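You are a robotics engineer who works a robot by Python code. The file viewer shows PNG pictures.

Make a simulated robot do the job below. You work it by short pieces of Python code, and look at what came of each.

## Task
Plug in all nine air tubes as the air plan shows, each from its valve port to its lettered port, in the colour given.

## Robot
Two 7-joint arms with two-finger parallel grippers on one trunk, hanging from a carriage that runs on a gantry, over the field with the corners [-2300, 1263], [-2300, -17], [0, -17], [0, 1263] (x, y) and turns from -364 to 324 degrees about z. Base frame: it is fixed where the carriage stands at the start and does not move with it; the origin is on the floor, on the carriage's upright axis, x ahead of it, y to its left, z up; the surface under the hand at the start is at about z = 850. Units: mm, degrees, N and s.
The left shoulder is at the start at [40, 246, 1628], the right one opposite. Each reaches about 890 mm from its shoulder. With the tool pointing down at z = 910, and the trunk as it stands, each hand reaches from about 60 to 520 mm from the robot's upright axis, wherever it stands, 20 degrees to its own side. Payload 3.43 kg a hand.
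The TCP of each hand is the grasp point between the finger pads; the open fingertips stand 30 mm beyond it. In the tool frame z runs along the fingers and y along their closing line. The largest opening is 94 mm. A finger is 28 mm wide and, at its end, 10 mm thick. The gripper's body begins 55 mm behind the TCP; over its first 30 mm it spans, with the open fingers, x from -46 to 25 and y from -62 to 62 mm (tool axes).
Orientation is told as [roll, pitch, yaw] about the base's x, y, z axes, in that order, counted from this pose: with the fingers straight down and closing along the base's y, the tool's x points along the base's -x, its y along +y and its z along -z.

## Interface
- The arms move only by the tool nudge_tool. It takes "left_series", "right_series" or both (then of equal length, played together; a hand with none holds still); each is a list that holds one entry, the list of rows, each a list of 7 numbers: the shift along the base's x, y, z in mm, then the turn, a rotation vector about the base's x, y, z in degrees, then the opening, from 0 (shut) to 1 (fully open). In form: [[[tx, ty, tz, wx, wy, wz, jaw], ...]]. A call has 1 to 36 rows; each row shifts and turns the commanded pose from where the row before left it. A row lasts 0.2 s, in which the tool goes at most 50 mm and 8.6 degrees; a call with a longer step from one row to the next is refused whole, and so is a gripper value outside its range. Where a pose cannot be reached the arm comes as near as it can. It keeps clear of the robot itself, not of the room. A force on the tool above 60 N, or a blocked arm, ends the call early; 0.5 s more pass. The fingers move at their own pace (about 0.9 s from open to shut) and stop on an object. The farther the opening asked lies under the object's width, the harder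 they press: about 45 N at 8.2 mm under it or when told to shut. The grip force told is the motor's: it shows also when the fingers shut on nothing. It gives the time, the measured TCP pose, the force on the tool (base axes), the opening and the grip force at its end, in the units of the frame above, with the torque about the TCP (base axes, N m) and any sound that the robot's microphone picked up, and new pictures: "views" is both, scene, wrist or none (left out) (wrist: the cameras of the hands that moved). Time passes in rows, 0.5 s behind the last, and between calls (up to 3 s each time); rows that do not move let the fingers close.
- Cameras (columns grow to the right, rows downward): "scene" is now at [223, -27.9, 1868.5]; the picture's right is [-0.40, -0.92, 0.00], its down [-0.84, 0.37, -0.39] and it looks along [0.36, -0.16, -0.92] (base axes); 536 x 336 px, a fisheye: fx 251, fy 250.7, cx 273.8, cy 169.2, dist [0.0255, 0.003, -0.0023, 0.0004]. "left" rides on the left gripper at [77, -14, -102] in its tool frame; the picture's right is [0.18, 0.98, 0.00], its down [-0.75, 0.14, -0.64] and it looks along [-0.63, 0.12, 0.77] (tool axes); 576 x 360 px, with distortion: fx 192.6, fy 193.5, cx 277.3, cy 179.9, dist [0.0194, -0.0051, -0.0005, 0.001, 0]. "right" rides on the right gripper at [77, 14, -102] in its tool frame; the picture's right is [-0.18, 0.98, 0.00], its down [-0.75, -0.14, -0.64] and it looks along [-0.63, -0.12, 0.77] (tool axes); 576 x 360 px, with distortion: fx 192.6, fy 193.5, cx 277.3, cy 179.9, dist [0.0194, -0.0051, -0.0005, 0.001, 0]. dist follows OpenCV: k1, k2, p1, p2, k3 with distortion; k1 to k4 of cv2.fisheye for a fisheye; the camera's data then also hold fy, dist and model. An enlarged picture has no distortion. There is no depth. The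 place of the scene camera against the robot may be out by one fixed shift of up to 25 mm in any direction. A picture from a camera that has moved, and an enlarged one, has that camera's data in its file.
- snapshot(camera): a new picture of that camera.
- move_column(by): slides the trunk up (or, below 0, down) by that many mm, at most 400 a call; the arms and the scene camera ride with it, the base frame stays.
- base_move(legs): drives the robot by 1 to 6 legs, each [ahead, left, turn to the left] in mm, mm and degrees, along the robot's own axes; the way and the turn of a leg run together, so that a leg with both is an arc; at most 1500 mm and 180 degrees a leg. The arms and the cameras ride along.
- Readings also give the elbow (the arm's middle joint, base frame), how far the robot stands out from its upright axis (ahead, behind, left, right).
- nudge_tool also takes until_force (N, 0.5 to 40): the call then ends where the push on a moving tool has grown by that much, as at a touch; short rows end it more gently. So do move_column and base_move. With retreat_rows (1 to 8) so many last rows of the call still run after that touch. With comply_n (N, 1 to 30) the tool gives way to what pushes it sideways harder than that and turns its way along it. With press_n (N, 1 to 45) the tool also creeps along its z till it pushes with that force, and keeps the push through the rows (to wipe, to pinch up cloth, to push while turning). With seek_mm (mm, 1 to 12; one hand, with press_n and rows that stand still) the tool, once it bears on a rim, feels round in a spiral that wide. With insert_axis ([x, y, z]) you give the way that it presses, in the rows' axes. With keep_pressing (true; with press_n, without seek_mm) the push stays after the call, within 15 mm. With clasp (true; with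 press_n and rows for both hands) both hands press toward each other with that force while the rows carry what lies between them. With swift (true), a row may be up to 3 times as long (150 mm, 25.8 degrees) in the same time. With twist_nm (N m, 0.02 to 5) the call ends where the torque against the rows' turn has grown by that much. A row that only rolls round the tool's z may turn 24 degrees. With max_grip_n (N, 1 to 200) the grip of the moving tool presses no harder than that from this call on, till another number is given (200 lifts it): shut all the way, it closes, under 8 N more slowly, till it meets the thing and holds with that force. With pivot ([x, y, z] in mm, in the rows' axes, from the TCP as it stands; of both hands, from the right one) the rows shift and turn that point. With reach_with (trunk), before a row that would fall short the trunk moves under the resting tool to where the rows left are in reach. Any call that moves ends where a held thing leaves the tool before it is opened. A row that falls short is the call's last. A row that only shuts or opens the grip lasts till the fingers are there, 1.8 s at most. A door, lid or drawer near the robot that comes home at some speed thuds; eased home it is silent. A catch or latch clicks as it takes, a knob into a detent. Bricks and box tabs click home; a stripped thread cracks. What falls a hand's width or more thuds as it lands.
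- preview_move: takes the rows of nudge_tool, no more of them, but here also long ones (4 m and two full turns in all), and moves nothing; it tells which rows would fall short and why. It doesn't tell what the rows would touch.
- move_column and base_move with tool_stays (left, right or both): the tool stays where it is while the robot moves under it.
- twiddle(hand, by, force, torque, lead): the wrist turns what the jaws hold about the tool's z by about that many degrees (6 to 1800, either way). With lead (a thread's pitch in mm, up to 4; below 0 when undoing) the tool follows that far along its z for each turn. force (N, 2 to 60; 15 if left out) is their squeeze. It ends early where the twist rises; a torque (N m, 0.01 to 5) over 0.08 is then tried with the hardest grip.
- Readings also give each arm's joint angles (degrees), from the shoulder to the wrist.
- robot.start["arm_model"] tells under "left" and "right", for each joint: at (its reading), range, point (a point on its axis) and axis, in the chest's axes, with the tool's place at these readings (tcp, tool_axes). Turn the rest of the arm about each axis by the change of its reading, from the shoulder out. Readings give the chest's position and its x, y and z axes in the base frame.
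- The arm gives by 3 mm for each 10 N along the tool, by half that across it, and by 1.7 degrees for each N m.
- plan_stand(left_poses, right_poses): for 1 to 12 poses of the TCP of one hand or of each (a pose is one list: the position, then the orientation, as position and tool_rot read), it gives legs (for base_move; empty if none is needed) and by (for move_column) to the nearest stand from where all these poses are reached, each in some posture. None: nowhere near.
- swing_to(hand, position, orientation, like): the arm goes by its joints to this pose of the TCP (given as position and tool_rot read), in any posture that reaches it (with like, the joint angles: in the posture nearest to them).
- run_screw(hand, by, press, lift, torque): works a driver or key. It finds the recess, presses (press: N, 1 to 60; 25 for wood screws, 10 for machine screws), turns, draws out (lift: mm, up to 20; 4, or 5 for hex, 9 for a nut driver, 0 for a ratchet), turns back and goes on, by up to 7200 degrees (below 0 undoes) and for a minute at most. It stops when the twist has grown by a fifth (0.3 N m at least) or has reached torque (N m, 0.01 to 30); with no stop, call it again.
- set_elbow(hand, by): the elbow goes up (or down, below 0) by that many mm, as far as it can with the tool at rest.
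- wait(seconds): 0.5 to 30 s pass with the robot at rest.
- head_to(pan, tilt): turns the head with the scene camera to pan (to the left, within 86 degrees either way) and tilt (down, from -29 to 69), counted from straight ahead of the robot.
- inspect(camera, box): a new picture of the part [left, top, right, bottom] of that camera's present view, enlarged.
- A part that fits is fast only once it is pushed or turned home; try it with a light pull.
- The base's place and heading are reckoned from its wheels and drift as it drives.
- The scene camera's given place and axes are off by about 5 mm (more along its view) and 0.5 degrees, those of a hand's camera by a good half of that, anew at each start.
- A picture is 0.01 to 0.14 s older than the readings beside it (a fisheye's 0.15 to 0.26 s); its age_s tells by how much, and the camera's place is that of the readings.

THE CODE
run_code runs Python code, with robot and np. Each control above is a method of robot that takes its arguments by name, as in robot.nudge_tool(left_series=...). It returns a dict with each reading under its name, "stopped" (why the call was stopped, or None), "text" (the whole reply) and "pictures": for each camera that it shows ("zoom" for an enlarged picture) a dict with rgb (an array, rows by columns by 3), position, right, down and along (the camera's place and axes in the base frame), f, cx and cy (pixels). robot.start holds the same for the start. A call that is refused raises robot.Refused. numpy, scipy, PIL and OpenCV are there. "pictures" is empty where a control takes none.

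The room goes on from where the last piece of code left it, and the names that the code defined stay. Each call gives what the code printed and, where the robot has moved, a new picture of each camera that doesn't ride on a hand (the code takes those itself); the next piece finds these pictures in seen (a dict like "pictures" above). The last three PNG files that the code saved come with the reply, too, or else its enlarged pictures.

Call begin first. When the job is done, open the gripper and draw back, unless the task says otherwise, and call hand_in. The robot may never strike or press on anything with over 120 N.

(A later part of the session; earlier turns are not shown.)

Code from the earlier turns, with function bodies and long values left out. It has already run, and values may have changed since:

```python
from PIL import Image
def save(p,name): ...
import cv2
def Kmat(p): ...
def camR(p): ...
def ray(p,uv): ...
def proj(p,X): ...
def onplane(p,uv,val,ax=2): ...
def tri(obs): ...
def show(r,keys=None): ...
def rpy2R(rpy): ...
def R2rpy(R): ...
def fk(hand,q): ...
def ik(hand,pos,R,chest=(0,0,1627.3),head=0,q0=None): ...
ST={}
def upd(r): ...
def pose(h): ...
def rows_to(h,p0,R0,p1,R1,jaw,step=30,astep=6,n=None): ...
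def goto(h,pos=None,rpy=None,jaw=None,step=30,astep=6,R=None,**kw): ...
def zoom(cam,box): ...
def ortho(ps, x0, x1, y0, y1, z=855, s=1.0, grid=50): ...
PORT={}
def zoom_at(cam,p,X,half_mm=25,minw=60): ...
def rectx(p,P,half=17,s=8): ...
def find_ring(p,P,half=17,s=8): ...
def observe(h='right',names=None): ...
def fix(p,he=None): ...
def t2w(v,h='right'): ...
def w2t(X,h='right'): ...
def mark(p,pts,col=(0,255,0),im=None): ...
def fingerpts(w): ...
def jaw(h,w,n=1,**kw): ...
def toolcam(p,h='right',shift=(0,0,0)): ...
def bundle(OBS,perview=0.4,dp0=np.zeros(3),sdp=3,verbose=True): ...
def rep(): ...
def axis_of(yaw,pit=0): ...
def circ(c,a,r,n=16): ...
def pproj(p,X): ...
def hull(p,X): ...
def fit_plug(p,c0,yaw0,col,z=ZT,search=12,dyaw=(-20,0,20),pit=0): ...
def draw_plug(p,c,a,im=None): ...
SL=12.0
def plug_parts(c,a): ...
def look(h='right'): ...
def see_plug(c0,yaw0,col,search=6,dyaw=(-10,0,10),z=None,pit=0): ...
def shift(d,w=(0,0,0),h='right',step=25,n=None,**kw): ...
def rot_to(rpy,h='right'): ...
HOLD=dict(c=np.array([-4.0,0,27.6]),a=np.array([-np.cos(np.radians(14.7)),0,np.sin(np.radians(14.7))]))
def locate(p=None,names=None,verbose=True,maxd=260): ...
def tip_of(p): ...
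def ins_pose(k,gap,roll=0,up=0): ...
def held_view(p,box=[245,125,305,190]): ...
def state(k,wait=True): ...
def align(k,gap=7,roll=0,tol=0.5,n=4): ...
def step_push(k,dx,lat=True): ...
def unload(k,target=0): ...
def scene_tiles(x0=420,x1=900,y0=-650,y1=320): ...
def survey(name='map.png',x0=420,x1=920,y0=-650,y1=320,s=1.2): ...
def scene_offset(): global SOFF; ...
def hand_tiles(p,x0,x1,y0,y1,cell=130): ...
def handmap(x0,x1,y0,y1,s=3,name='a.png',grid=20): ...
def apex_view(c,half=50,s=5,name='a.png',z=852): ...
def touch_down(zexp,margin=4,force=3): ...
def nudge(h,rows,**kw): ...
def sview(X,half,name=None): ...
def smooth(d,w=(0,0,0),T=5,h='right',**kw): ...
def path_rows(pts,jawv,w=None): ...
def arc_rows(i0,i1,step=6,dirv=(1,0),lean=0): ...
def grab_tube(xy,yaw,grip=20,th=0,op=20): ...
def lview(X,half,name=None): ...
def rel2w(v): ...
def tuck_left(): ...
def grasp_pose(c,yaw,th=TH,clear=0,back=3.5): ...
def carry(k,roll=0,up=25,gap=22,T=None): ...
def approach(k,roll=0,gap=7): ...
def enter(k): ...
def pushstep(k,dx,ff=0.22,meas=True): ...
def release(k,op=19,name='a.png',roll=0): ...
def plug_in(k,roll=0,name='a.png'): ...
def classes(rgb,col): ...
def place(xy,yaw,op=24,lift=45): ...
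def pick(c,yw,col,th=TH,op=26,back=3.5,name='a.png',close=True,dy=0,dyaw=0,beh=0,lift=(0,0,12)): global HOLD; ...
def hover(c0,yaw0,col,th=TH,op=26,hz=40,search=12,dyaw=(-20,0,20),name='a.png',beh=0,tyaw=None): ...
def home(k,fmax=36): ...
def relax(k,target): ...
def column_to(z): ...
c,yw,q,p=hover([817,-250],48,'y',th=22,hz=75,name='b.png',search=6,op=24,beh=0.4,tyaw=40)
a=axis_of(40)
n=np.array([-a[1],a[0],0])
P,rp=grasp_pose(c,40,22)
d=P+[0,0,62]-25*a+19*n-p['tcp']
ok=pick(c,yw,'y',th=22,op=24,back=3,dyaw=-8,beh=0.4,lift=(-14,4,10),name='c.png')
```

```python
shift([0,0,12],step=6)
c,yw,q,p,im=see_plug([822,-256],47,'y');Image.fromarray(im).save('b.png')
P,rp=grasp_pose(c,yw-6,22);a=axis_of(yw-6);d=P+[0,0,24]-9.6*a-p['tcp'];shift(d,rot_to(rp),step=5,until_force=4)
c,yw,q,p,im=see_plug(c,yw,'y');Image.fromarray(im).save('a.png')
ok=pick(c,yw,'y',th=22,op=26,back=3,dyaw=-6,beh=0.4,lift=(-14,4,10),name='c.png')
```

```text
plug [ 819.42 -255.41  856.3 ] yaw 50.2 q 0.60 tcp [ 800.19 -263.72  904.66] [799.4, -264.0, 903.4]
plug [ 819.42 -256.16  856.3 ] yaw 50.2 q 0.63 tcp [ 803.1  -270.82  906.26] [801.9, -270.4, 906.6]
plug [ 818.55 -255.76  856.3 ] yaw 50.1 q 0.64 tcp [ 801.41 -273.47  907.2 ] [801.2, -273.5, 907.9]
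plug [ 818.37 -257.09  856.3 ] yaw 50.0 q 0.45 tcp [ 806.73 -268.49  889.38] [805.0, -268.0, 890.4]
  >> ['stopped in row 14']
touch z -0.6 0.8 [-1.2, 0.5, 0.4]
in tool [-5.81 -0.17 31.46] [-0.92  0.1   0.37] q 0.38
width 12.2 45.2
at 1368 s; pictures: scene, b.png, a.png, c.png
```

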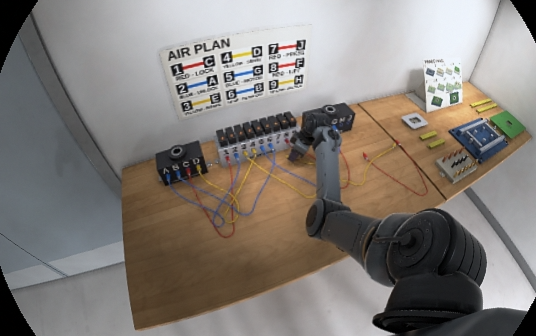

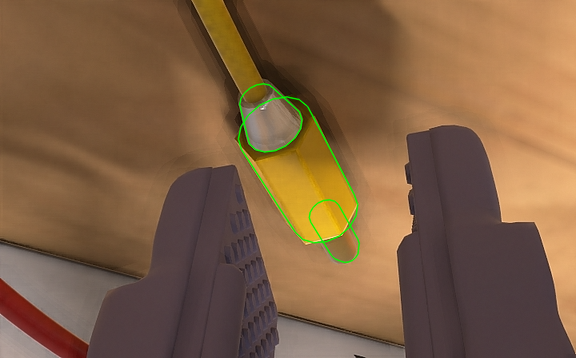

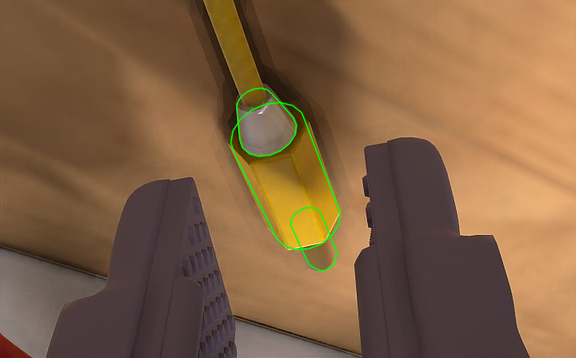

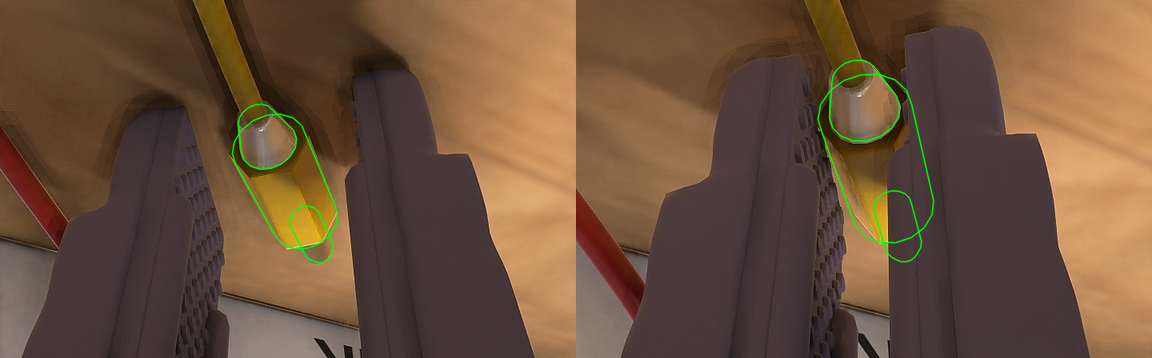

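```python
def enter(k):
    for i in range(6):
        r=shift([19,0,0],step=1,until_force=6);p,e=state(k)
        if e[0]>4.5: return True
        if not r['stopped']: continue
        l=np.array(ST['right_contact_force'])[1:]
        if np.linalg.norm(l)>1.2: l=l/np.linalg.norm(l)*1.2
        else: l=-e[1:]+[0,-0.3]
        shift([-2,l[0],l[1]])
    return False
HOLD['c'][1]=0.2
smooth([-15,5,65],rot_to([0,-22,15]),T=3);carry('9',gap=20,up=22);save(zoom('right',[170,60,400,215]),'b.png')
ok=plug_in('9',name='c.png');print(ok)
if ok:
    r=goto('right',[780,-100,985],[0,-18,0],jaw=0.6)
    survey('a.png',x0=380,x1=920,y0=-820,y1=-250,s=1.3)
```

```text
align 0 [ 6.89 -1.44  1.82] [-0.11  0.03 -0.06] corr [0.07 0.71 0.57]
 align 1 [-0.45  1.27 -1.29] [-0.08  0.12 -0.02] corr [ 0.27 -0.56  0.12]
 align 2 [ 1.59 -0.79 -0.02] [-0.08  0.1  -0.02] corr [ 0.06 -0.51 -0.21]
  >> ['stopped in row 18']
tip [ 8.11 -0.21 -1.12] F [0.4, 0.3, 0.3] T [-0.03, 0.02, 0.02] w 12.2
  tip [ 7.9 -0.6 -1.3] F [-6.2, 0.2, 0.8] w 12.2
  tip [ 9.1 -0.5 -0.1] F [-10.7, -0.3, 0.4] w 12.2
  >> ['heard: snap']
  tip [13.8 -0.1 -0.6] F [-9.7, -0.1, -1.3] w 12.2
  tip [13.8 -0.2 -1.3] F [-14.8, 0.9, 0.5] w 12.2
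  tip [13.4 -0.4 -0.3] F [-20.4, -0.4, 2.3] w 12.2
  tip [14.  -0.2 -0.1] F [-7.1, -0.5, -1.3] w 12.2
  tip [13.4 -0.4  1.4] F [3.0, -1.7, -5.4] w 12.2
  tip [13.  -0.1  2.2] F [5.5, 1.7, -2.9] w 12.2
  tip [14.2  0.3  1.2] F [-0.1, 0.5, 1.0] w 12.2
open 19.1 [0.5, 0.6, -0.2]
True
at 1398 s; pictures: scene, b.png, c.png, a.png
```

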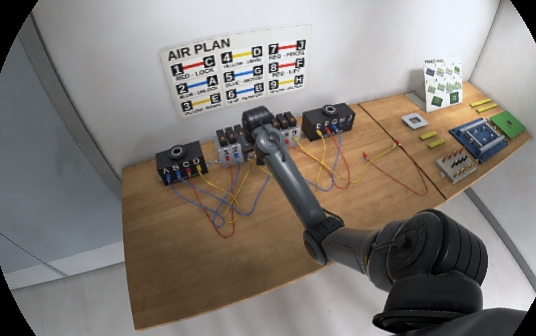

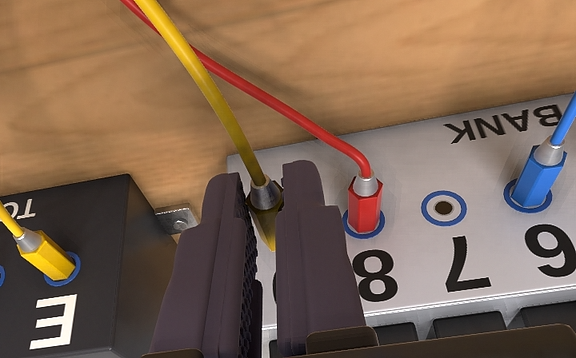

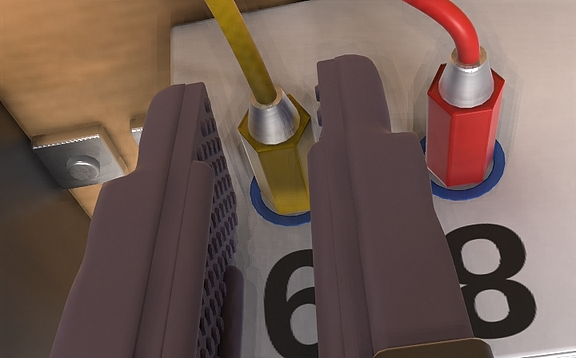

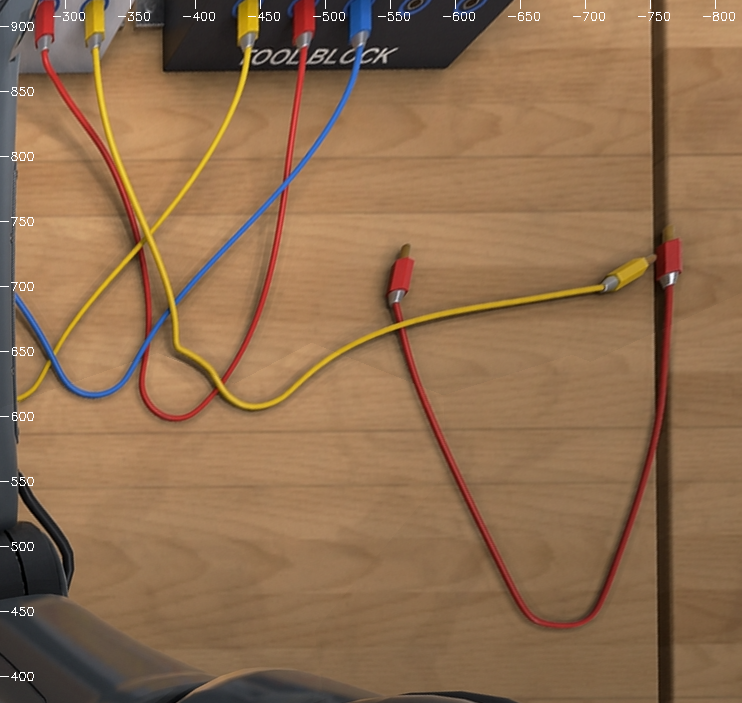

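```python
r=goto('right',[760,-450,990],[0,-22,-20],jaw=24/94);r=goto('right',[690,-670,960],[0,-24,-55]);show(ST,['right_p','right_j'])
column_to(1215)
c,yw,q,p=hover([707,-730],-62,'y',th=24,hz=45,name='b.png',search=12,op=23);show(ST,['right_p','right_j','right_e'])
```

```text
stopped None; right_position [689.4, -671.6, 957.1]; right_joint angles [-1.2, 48.0, 90.4, 48.0, 12.3, -72.3, -1.2]; 
chest [-0.3, -11.9, 1214.4] [-4.4, 52.0, 89.7, 59.0, 13.3, -87.6, -0.9] [404.7, -360.5, 1030.6]
plug [ 703.65 -725.67  856.3 ] yaw -59.8 q 0.80 tcp [ 697.89 -717.3   928.28] [697.2, -717.7, 927.6]
stopped None; right_position [697.2, -717.7, 927.6]; right_elbow [419.8, -381.2, 1081.6]; right_joint angles [-6.0, 61.8, 92.7, 35.9, 13.7, -74.6, 3.7];
at 1407 s; pictures: scene, b.png
```

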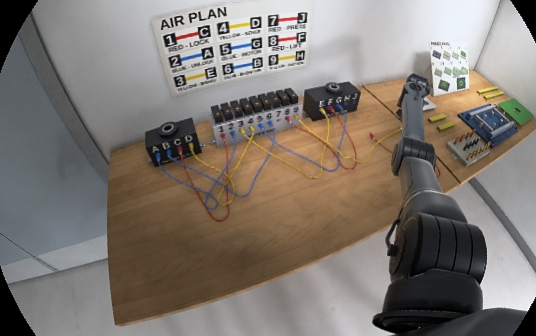

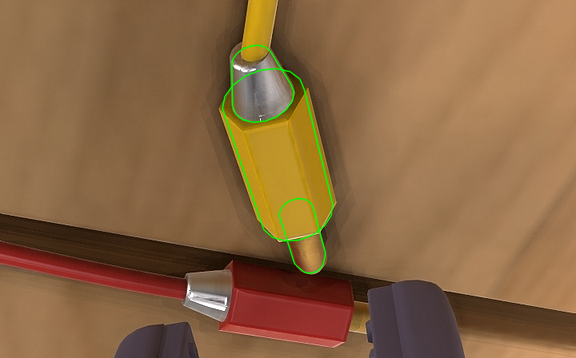

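```python
column_to(1190)
ok=pick(c,yw,'y',th=24,op=23,back=2.5,name='c.png',lift=(-3,6,12))
if ok and 9<ST['right_grip_width']<14:
    HOLD['c'][1]=0.2
    smooth([10,40,50],rot_to([0,-24,-45]),T=2.4);column_to(1240);carry('H',roll=-10,up=25,gap=25);show(ST,['right_p','right_j'])
    Image.fromarray(held_view(look())[0]).save('b.png')
    ok=plug_in('H',roll=-10,name='c2.png');print(ok)
    if ok:
        column_to(1330);r=goto('right',[780,-100,985],[0,-18,0],jaw=0.6)
        survey('a.png',x0=380,x1=920,y0=-820,y1=-250,s=1.3)
```

```text
chest [0.5, -13.3, 1189.7] [-6.7, 62.4, 92.7, 38.6, 14.2, -78.0, 3.3] [421.8, -382.6, 1061.1]
plug [ 703.61 -723.05  856.3 ] yaw -59.8 q 0.69 tcp [ 695.86 -712.43  904.4 ] [695.8, -713.9, 905.9]
plug [ 704.03 -725.15  856.3 ] yaw -59.7 q 0.25 tcp [ 694.86 -708.43  889.4 ] [695.5, -708.0, 889.5]
  >> ['stopped in row 15']
touch z -0.2 0.8 [0.1, -0.4, 0.5]
in tool [-1.59  0.5  30.21] [-0.91  0.01  0.4 ] q 0.12
width 12.3 44.8
chest [-1.4, -13.6, 1239.6] [-0.8, 50.9, 92.3, 55.2, 6.6, -82.1, -7.2] [404.4, -355.4, 1047.4]
stopped None; right_position [804.9, -524.2, 956.5]; right_joint angles [14.2, 46.9, 78.3, 61.0, -13.9, -84.1, -25.1]; 
no ring seen
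 align 0 [ 8.27 -0.8   0.91] [-0.11  0.18 -0.16] corr None
no ring seen
 align 1 [-0.43 -0.29  0.71] [-0.11  0.18 -0.16] corr None
no ring seen
 align 2 [-0.23  0.9   1.11] [-0.11  0.18 -0.16] corr None
  >> ['stopped in row 18']
no ring seen
tip [7.04 0.67 1.87] F [-2.2, 1.8, 0.7] T [0.06, 0.03, 0.06] w 12.3
no ring seen
  tip [ 8.3  1.  -0.1] F [-7.1, 1.8, 1.3] w 12.3
no ring seen
  tip [10.1  1.2  1.1] F [-12.0, 0.5, -0.4] w 12.3
  >> ['heard: snap']
  tip [13.   0.8  1.3] F [-12.6, -2.2, -2.8] w 12.3
  tip [12.5  1.   1.1] F [-18.8, 1.2, 0.1] w 12.3
  tip [14.1  0.2 -0.2] F [-24.5, 2.3, 0.7] w 12.3
  tip [13.5  0.5  0.5] F [-10.2, 0.6, -1.0] w 12.3
  tip [12.9  0.9  1.5] F [8.4, -1.2, -5.5] w 12.3
  tip [13.6  0.8  0.9] F [-1.3, -0.1, -4.4] w 12.3
  tip [13.6  0.5  1.1] F [-5.2, 2.5, 0.3] w 12.3
  tip [12.8  0.8  1.7] F [3.6, 0.5, -2.8] w 12.3
  tip [12.7  0.5  1.8] F [3.6, 0.0, -2.1] w 12.3
  tip [13.4  0.5  0.8] F [-4.8, -0.5, 0.0] w 12.3
  tip [12.7  0.9  1.5] F [-0.5, -0.7, 1.6] w 12.3
open 18.9 [-0.7, 0.8, -0.2]
True
chest [-0.4, -12.5, 1329.2] [12.5, 44.9, 75.9, 53.2, -11.8, -74.0, -24.4] [430.9, -293.7, 1117.8]
at 1462 s; pictures: scene, b.png, c2.png, a.png
```

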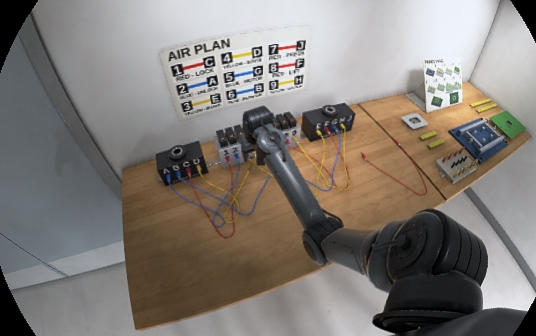

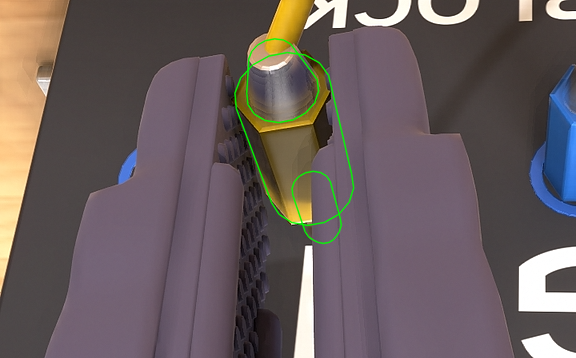

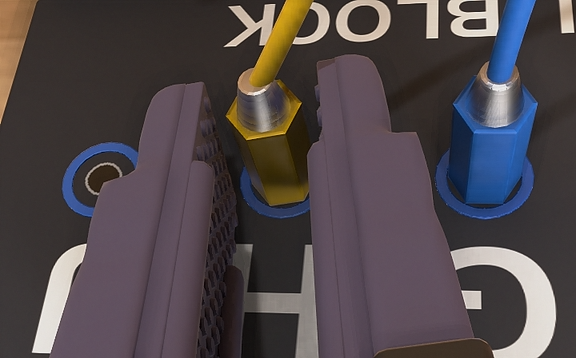

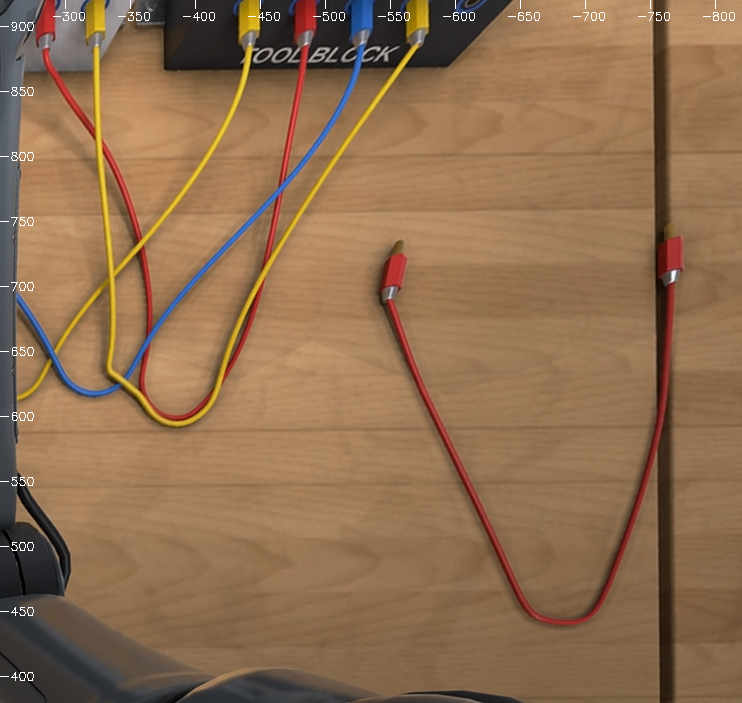

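```python
r=goto('right',[750,-450,990],[0,-18,-5],jaw=24/94)
c,yw,q,p=hover([705,-551],-12,'r',th=17,hz=45,name='b.png',search=12,op=24)
if q>0.5:
    ok=pick(c,yw,'r',th=17,op=24,name='c.png')
    if ok and 9<ST['right_grip_width']<14:
        HOLD['c'][1]=0.2
        smooth([0,20,55],rot_to([0,-20,0]),T=2.4);r=upd(robot.move_column(by=130))
        P0,R0_=pose('right');smooth(np.array([720,-270,1060])-P0,T=6.4);show(ST,['right_p','right_j','right_c'])
        survey('a.png',x0=380,x1=920,y0=-820,y1=-300,s=1.3)
```

```text
plug [ 703.9  -547.05  856.3 ] yaw -11.7 q 0.78 tcp [ 693.78 -547.5   926.55] [692.9, -547.9, 927.0]
plug [ 703.34 -546.83  856.3 ] yaw -12.1 q 0.70 tcp [ 691.23 -544.52  908.44] [691.4, -545.7, 909.0]
plug [ 705.25 -546.11  856.3 ] yaw -12.0 q 0.58 tcp [ 691.53 -543.12  890.64] [689.8, -544.7, 889.8]
  >> ['stopped in row 15']
touch z 0.5 0.2 [-1.1, 0.1, 1.1]
in tool [-5.96  1.04 29.69] [-0.96  0.    0.29] q 0.60
width 10.8 45.1
stopped None; right_position [720.0, -271.0, 1060.7]; right_contact_force [-0.6, -0.7, 0.3]; right_joint angles [12.0, 10.4, 64.0, 96.2, -4.2, -91.8, -14.9];
at 1488 s; pictures: scene, b.png, c.png, a.png
```

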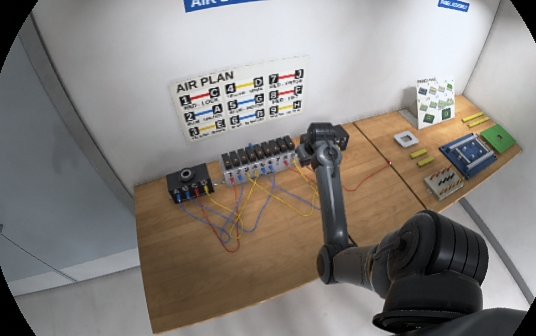

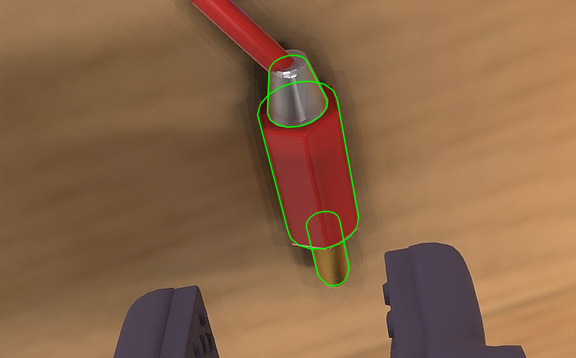

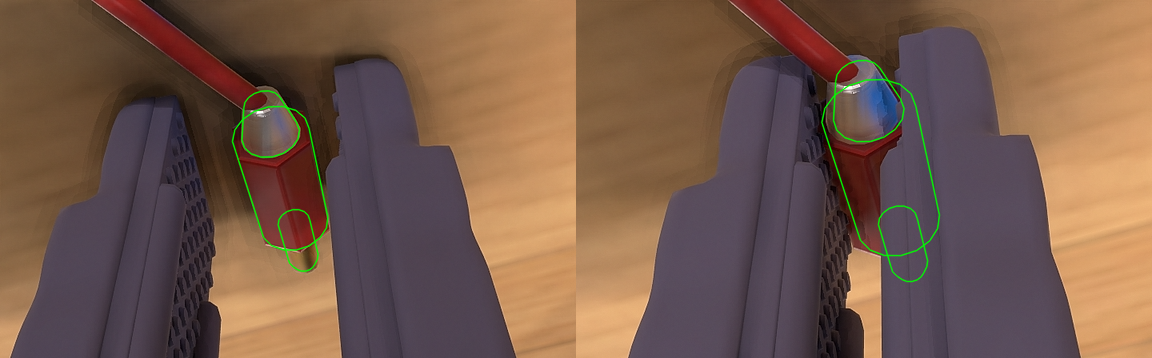

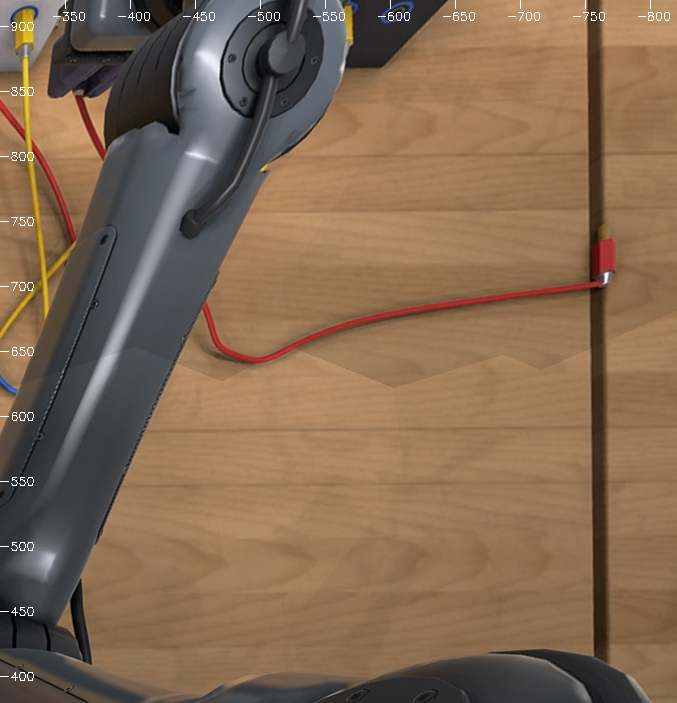

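```python
r=shift([0,70,0],step=4,until_force=4);print(ST['right_contact_force'])
sview([700,-700,856],110,'b.png')
if not r['stopped']:
    r=shift([0,70,0],step=4,until_force=4);print(ST['right_contact_force'])
survey('a.png',x0=500,x1=920,y0=-820,y1=-300,s=1.3);Image.fromarray(held_view(look())[0]).save('c.png')
```

```text
[0.1, -0.2, 0.9]
[0.5, 0.1, -0.3]
at 1496 s; pictures: scene, b.png, a.png, c.png
```

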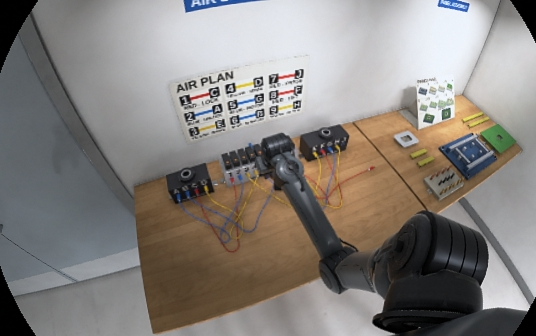

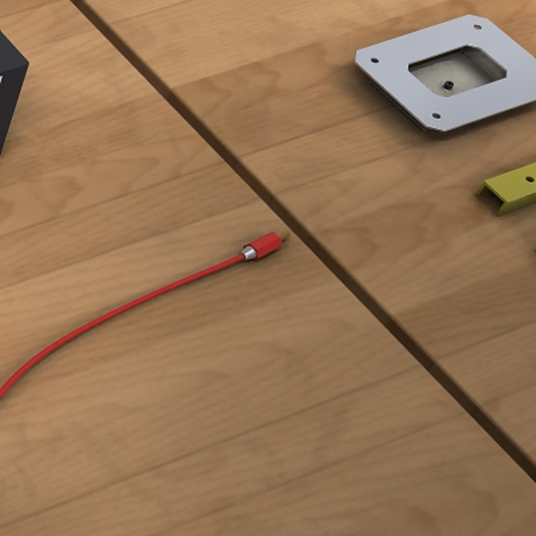

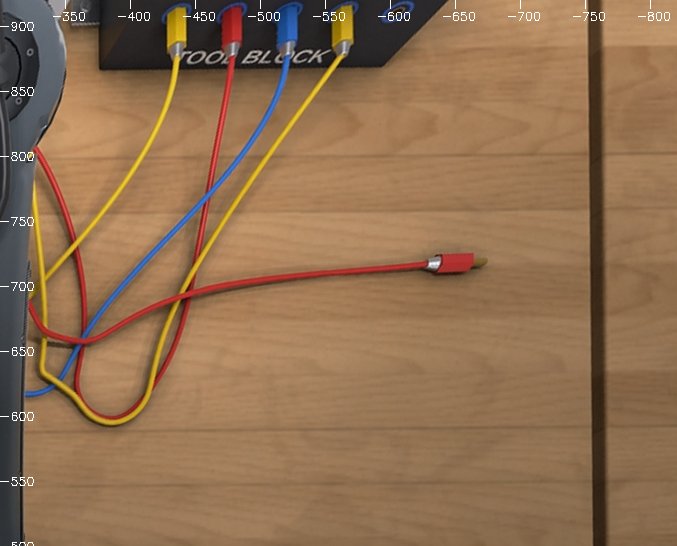

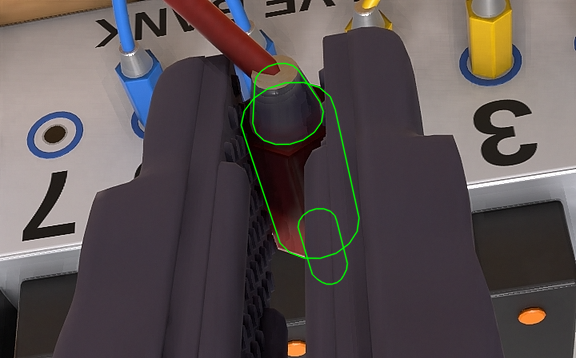

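```python
smooth([-70,15,-20],T=3);r=upd(robot.move_column(by=-60));smooth([20,-95,0],T=3.4);show(ST,['right_p','right_j'])
carry('7',gap=18,up=22);column_to(1335);save(zoom('right',[170,60,400,215]),'b.png')
ok=plug_in('7',name='c.png');print(ok)
if ok:
    r=goto('right',[780,-100,985],[0,-18,0],jaw=0.6)
    survey('a.png',x0=480,x1=920,y0=-820,y1=-250,s=1.3)
```

```text
stopped None; right_position [669.8, -209.8, 982.3]; right_joint angles [5.1, 1.1, 57.2, 106.7, -4.8, -90.9, -6.7]; 
chest [0.2, -11.8, 1335.9] [20.8, 23.1, 52.2, 76.6, -4.5, -90.5, -5.2] [404.4, -174.8, 1060.9]
no ring seen
 align 0 [ 4.59  0.37 -2.24] [ 0.1  -0.1   0.03] corr None
no ring seen
 align 1 [ 1.69 -0.53  0.76] [ 0.1  -0.1   0.03] corr None
no ring seen
 align 2 [-0.71  0.27 -0.64] [ 0.1  -0.1   0.03] corr None
no ring seen
tip [ 9.59  0.98 -3.04] F [-5.2, 0.1, 0.6] T [0.01, 0.15, -0.02] w 10.8
no ring seen
  tip [11.5  0.4 -2.5] F [-10.6, -2.4, 2.4] w 10.8
  >> ['heard: snap']
no ring seen
  tip [15.4 -0.  -1.6] F [-9.3, 0.9, -1.4] w 10.8
no ring seen
  tip [15.8 -0.2 -2.7] F [-12.3, -1.4, -1.5] w 10.8
no ring seen
  tip [15.8 -0.5 -2.3] F [-20.3, -0.2, 0.5] w 10.8
no ring seen
  tip [16.5 -0.9 -2.4] F [-1.4, -0.6, -5.8] w 10.8
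no ring seen
  tip [15.9 -0.1 -1.3] F [6.6, -1.8, -8.2] w 10.8
no ring seen
  tip [15.9 -0.2 -1.3] F [-0.4, -1.9, -0.9] w 10.8
open 18.9 [-0.3, 0.4, 0.4]
True
at 1530 s; pictures: scene, b.png, c.png, a.png
```

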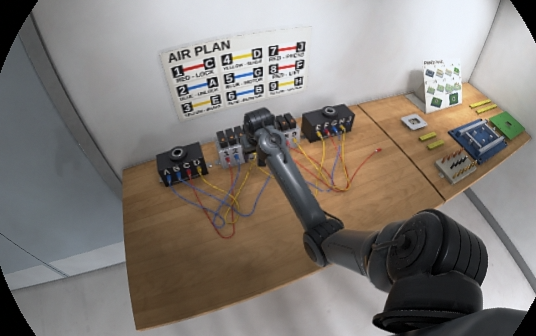

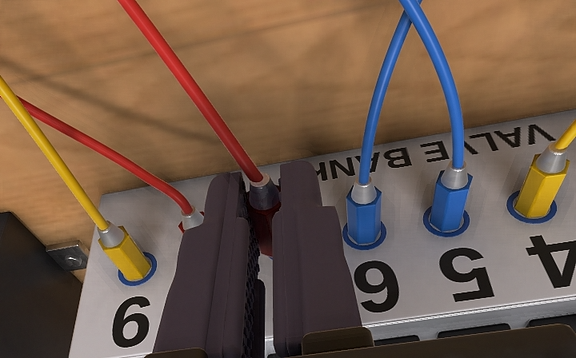

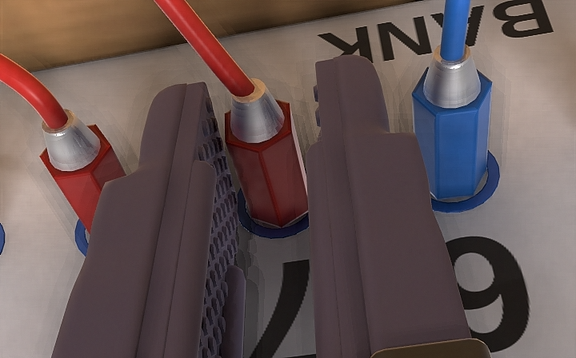

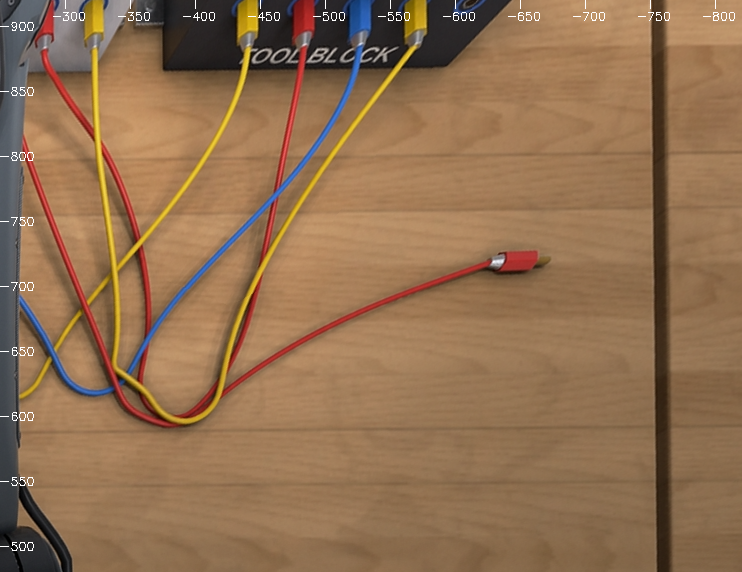

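```python
r=goto('right',[760,-450,990],[0,-22,-35],jaw=24/94);r=goto('right',[715,-620,960],[0,-24,-85]);show(ST,['right_p','right_j'])
column_to(1260)
c,yw,q,p=hover([715,-647],-88,'r',th=23,hz=45,name='b.png',search=12,op=24);show(ST,['right_p','right_j','right_e'])
if q>0.5:
    ok=pick(c,yw,'r',th=23,op=24,back=3,name='c.png')
    if ok and 9<ST['right_grip_width']<14:
        HOLD['c'][1]=0.2
        smooth([15,15,45],rot_to([0,-23,-50]),T=4);carry('J',roll=-20,up=15,gap=30);column_to(1205);show(ST,['right_p','right_j','right_e'])
        save(zoom('right',[170,60,400,215]),'a.png')
```

```text
stopped None; right_position [716.9, -622.4, 957.2]; right_joint angles [2.9, 50.9, 68.2, 41.7, 26.1, -76.2, 31.0]; 
chest [-0.0, -12.9, 1261.5] [-1.3, 53.0, 67.8, 50.9, 29.7, -87.6, 27.7] [414.6, -349.2, 1081.0]
plug [ 713.54 -641.16  856.3 ] yaw -88.4 q 0.82 tcp [ 712.9  -628.79  927.67] [713.5, -630.2, 928.0]
stopped None; right_position [713.5, -630.2, 928.0]; right_elbow [425.4, -342.1, 1085.1]; right_joint angles [1.0, 53.9, 68.7, 44.2, 28.7, -83.0, 29.8]; 
plug [ 712.7  -640.63  856.3 ] yaw -88.4 q 0.77 tcp [ 712.81 -625.    907.58] [713.4, -626.3, 907.2]
plug [ 713.39 -640.68  856.3 ] yaw -88.4 q 0.51 tcp [ 712.83 -626.39  889.34] [713.1, -626.5, 889.4]
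  >> ['stopped in row 13']
touch z 0.3 -0.1 [0.8, 0.1, -0.2]
in tool [-3.87  0.04 30.96] [-0.92  0.01  0.39] q 0.44
width 12.4 45.5
chest [-0.5, -12.2, 1206.6] [5.0, 49.0, 76.2, 62.6, -16.1, -81.2, -20.6] [421.7, -326.7, 1009.3]
stopped None; right_position [795.9, -557.2, 945.0]; right_elbow [421.7, -326.7, 1009.3]; right_joint angles [5.0, 49.0, 76.2, 62.6, -16.1, -81.2, -20.6];
at 1561 s; pictures: scene, b.png, c.png, a.png
```

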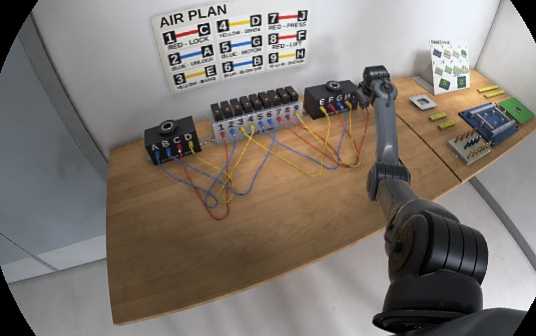

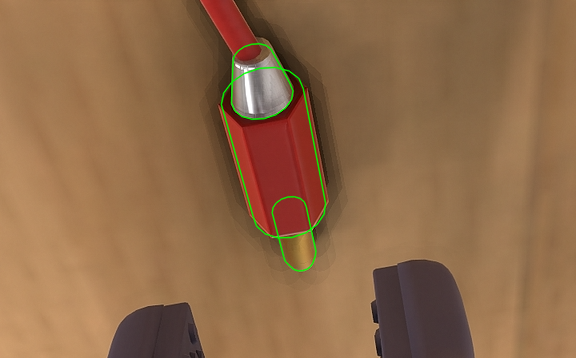

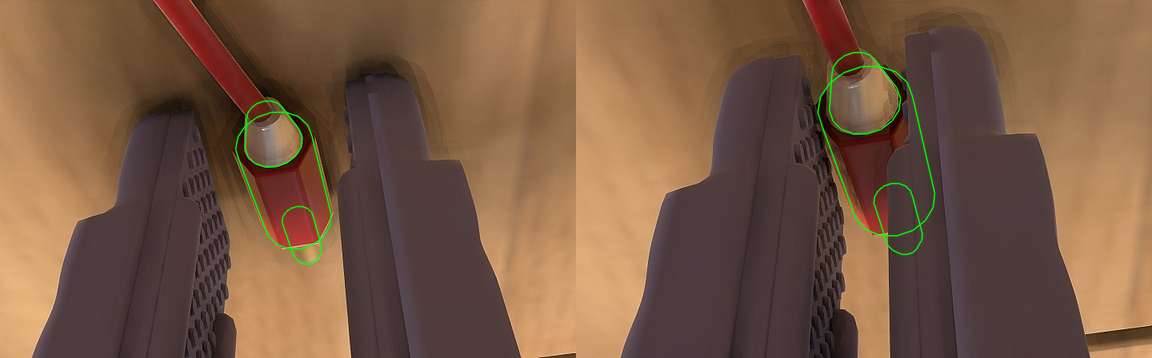

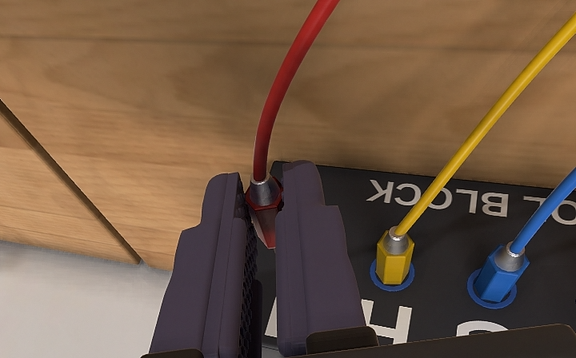

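```python
ok=plug_in('J',roll=-20,name='c.png');print(ok);show(ST,['right_p','right_j'])
```

```text
no ring seen
 align 0 [ 4.36  1.4  -1.42] [ 0.03 -0.04  0.17] corr None
no ring seen
 align 1 [2.2  0.61 0.29] [-0.06 -0.05  0.33] corr None
no ring seen
 align 2 [-0.19 -0.18 -1.32] [ 0.03 -0.04  0.37] corr None
  >> ['stopped in row 12']
no ring seen
tip [-0.78 -0.24 -1.09] F [-3.4, 0.2, 0.7] T [0.01, 0.02, 0.0] w 12.4
  >> ['stopped in row 6']
no ring seen
tip [2.59 1.18 0.32] F [0.3, 0.2, 0.4] T [-0.01, -0.01, -0.01] w 12.4
  >> ['stopped in row 5']
no ring seen
tip [-0.16 -0.06 -0.24] F [-2.5, 1.8, 1.4] T [0.03, 0.02, 0.05] w 12.4
  >> ['stopped in row 6']
no ring seen
tip [ 0.47 -1.   -1.75] F [-2.8, 1.9, 1.0] T [0.04, 0.0, 0.03] w 12.4
  >> ['stopped in row 8']
no ring seen
tip [ 6.54  2.08 -0.88] F [1.5, -1.2, 0.8] T [-0.02, -0.1, 0.0] w 12.4
no ring seen
  tip [ 6.5  0.  -2. ] F [-4.8, -1.9, 0.8] w 12.4
no ring seen
  tip [ 8.1 -0.6 -0.7] F [-11.5, 1.5, 1.2] w 12.4
  >> ['heard: snap']
no ring seen
  tip [11.1  0.7 -1.6] F [-8.9, -1.6, -1.3] w 12.4
no ring seen
  tip [12.5 -0.3 -1. ] F [-12.6, -0.2, -1.2] w 12.4
no ring seen
  tip [13.  -0.3 -0.9] F [-19.0, 2.2, 0.9] w 12.4
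no ring seen
  tip [12.8 -0.6 -0.9] F [-24.3, 0.2, 2.1] w 12.4
no ring seen
  tip [13.4  0.5  0.4] F [-8.5, -0.3, -1.5] w 12.4
no ring seen
  tip [12.4  0.3  1.3] F [4.8, -0.8, -5.2] w 12.4
no ring seen
  tip [13.2  2.   1.9] F [5.1, 0.1, -2.2] w 12.4
no ring seen
  tip [12.9  1.4  0.8] F [1.1, 2.2, 0.3] w 12.4
open 19.3 [-0.3, 0.9, 0.1]
True
stopped None; right_position [812.9, -543.1, 974.7]; right_joint angles [8.6, 51.7, 72.7, 62.0, -16.0, -83.8, -19.4];
at 1595 s; pictures: scene, c.png
```

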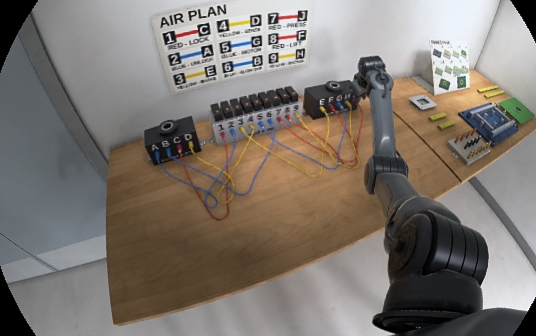

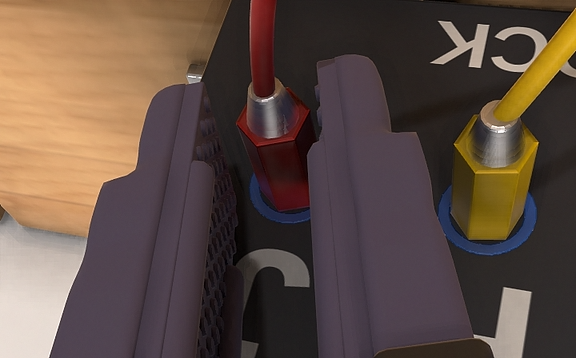

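```python
COL=dict(zip('123456789','rbyybbrry'));COL.update(A='b',B='b',C='r',D='y',E='y',F='r',G='b',H='y',J='r')
column_to(1330);jaw('right',94)
ims=[]
def check(keys,pos,rpy):
    goto('right',pos,rpy);upd(robot.wait(seconds=0.5));p=look();out=[]
    for k in keys:
        c0=PORT[k]+[-12.5,0,0];z=fix(zoom_at('right',p,c0,26))
        c,yw,q=fit_plug(z,c0,0,COL[k],z=PORT[k][2],search=0,dyaw=(0,));out.append('%s %.1f q%.2f'%(k,PORT[k][0]-c[0]-SL,q))
    print(out);X=np.mean([PORT[k] for k in keys],0);z=zoom_at('right',p,X+[-15,0,10],62);ims.append(z['rgb'][::-1,::-1])
check('EFGHJ',[815,-475,1020],[-8,-12,0])
check('6789',[830,-245,1030],[0,-14,0])
check('12345',[830,-90,1030],[0,-14,0])
goto('right',[790,0,1020],[0,-16,0])
r=upd(robot.base_move(legs=[[0,0,16]],tool_stays='right'))
check('ABCD',[815,150,1025],[0,-14,0])
Image.fromarray(np.vstack([np.hstack([cv2.resize(i,(576,360)) for i in ims[3:1:-1]]),np.hstack([cv2.resize(i,(576,360)) for i in ims[1::-1]])])).save('a.png')
```

```text
chest [0.1, -13.0, 1329.6] [4.1, 46.9, 70.1, 52.1, -12.9, -67.9, -18.1] [416.2, -320.4, 1118.8]
['E -0.9 q0.64', 'F -1.0 q0.88', 'G -1.3 q0.90', 'H -0.7 q0.82', 'J -0.9 q0.83']
['6 1.0 q0.91', '7 1.5 q0.82', '8 1.6 q0.86', '9 1.6 q0.79']
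['1 -0.1 q0.81', '2 -1.1 q0.90', '3 -0.3 q0.81', '4 -0.3 q0.80', '5 -0.7 q0.88']
['A 0.4 q0.91', 'B 1.1 q0.90', 'C 2.0 q0.87', 'D 1.6 q0.83']
at 1610 s; pictures: scene, a.png
```

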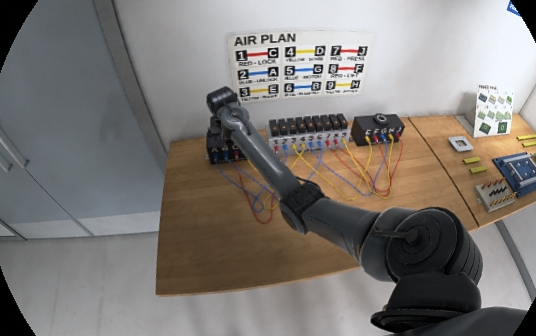

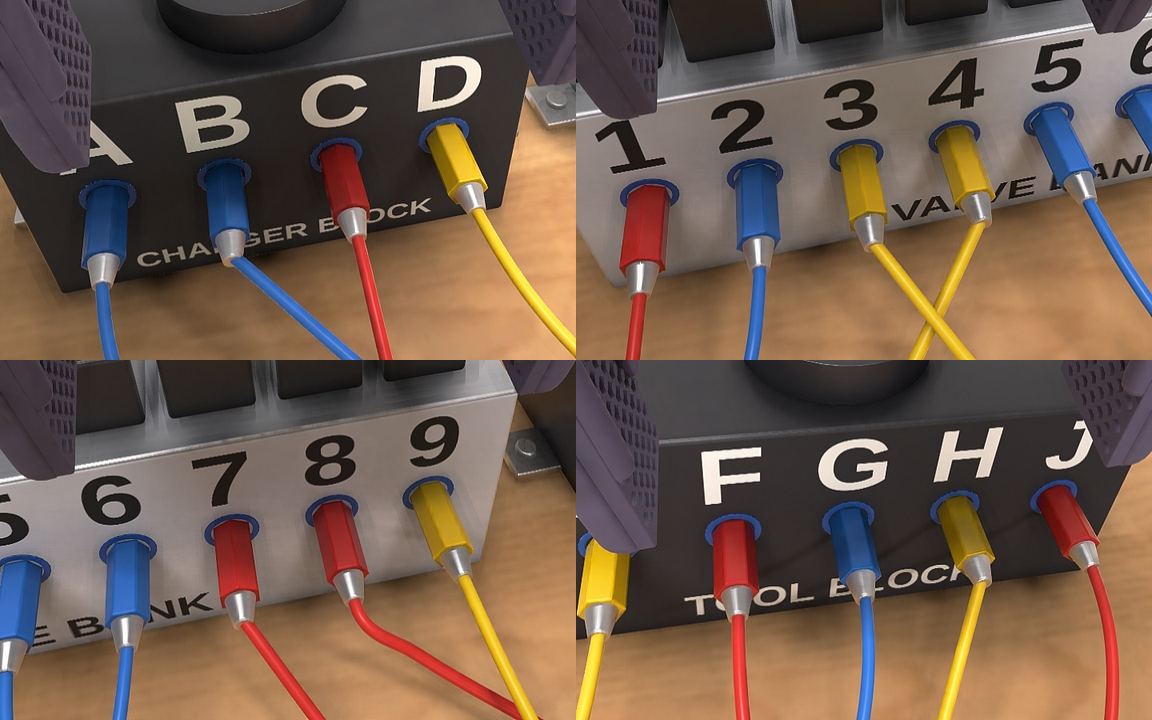

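```python
goto('right',[760,0,1030],[0,-25,0],jaw=1.0)
r=upd(robot.move_column(by=290));show(ST,['right_p','chest p'])
r=upd(robot.base_move(legs=[[0,0,-62]]));show(ST,['right_p','left_p','robot','right_g','left_g'])
r=upd(robot.head_to(pan=-12,tilt=55))
survey('a.png',x0=520,x1=960,y0=-680,y1=300,s=1.4)
sview([900,-170,1050],420,'b.png')
```

```text
stopped None; right_position [757.8, 1.2, 1318.2]; chest position [0.5, -12.0, 1619.8]; 
stopped None; left_position [532.9, 225.4, 1281.8]; left_grip_width 94.0; right_position [371.5, -674.8, 1319.7]; right_grip_width 94.1; robot x, y, heading [-0.5, -12.1, -2.6];
at 1621 s; pictures: scene, a.png, b.png
```

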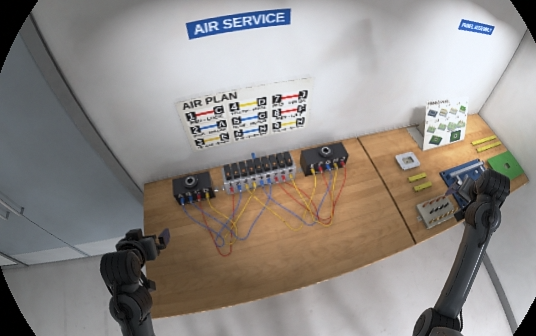

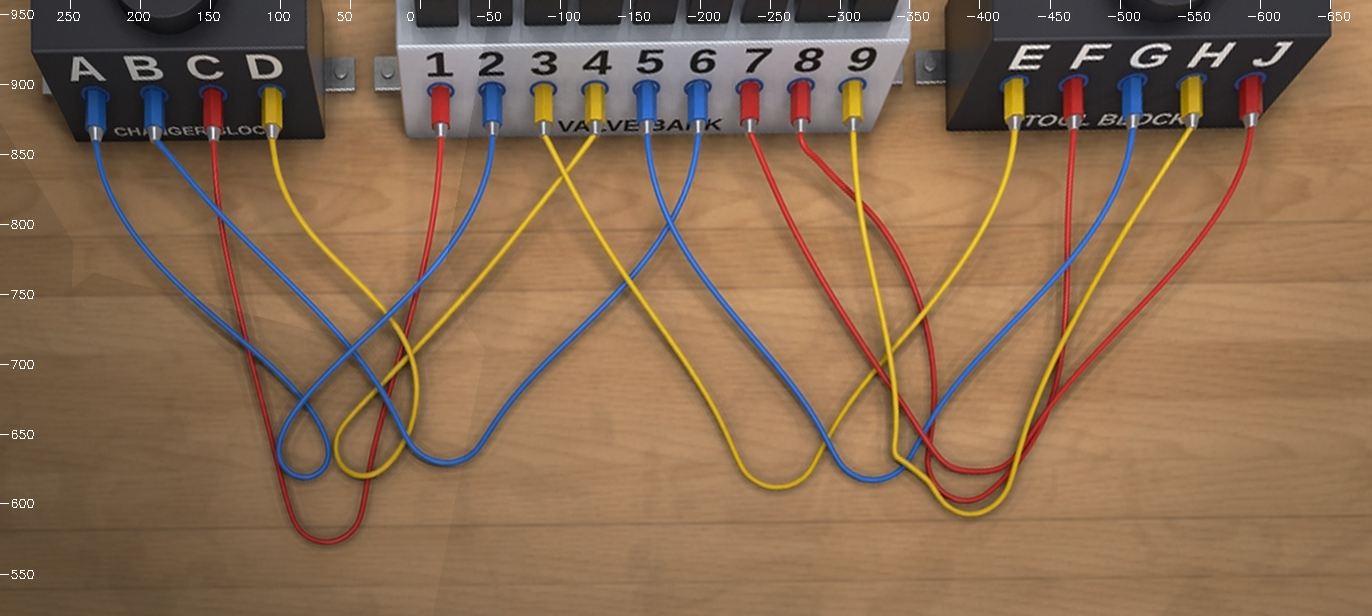

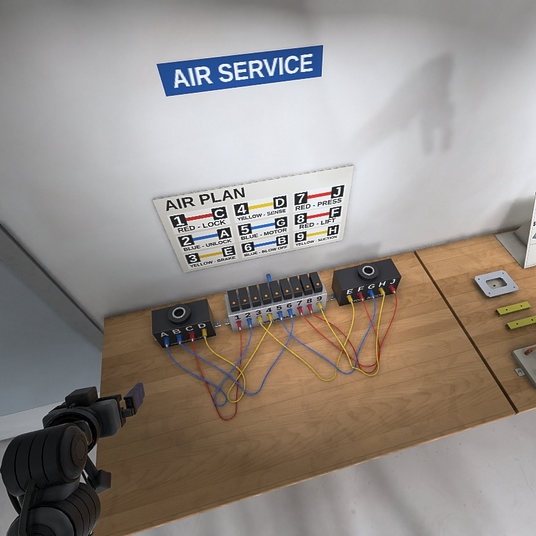

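Request:
hand_in()

```text
Handed in.
```

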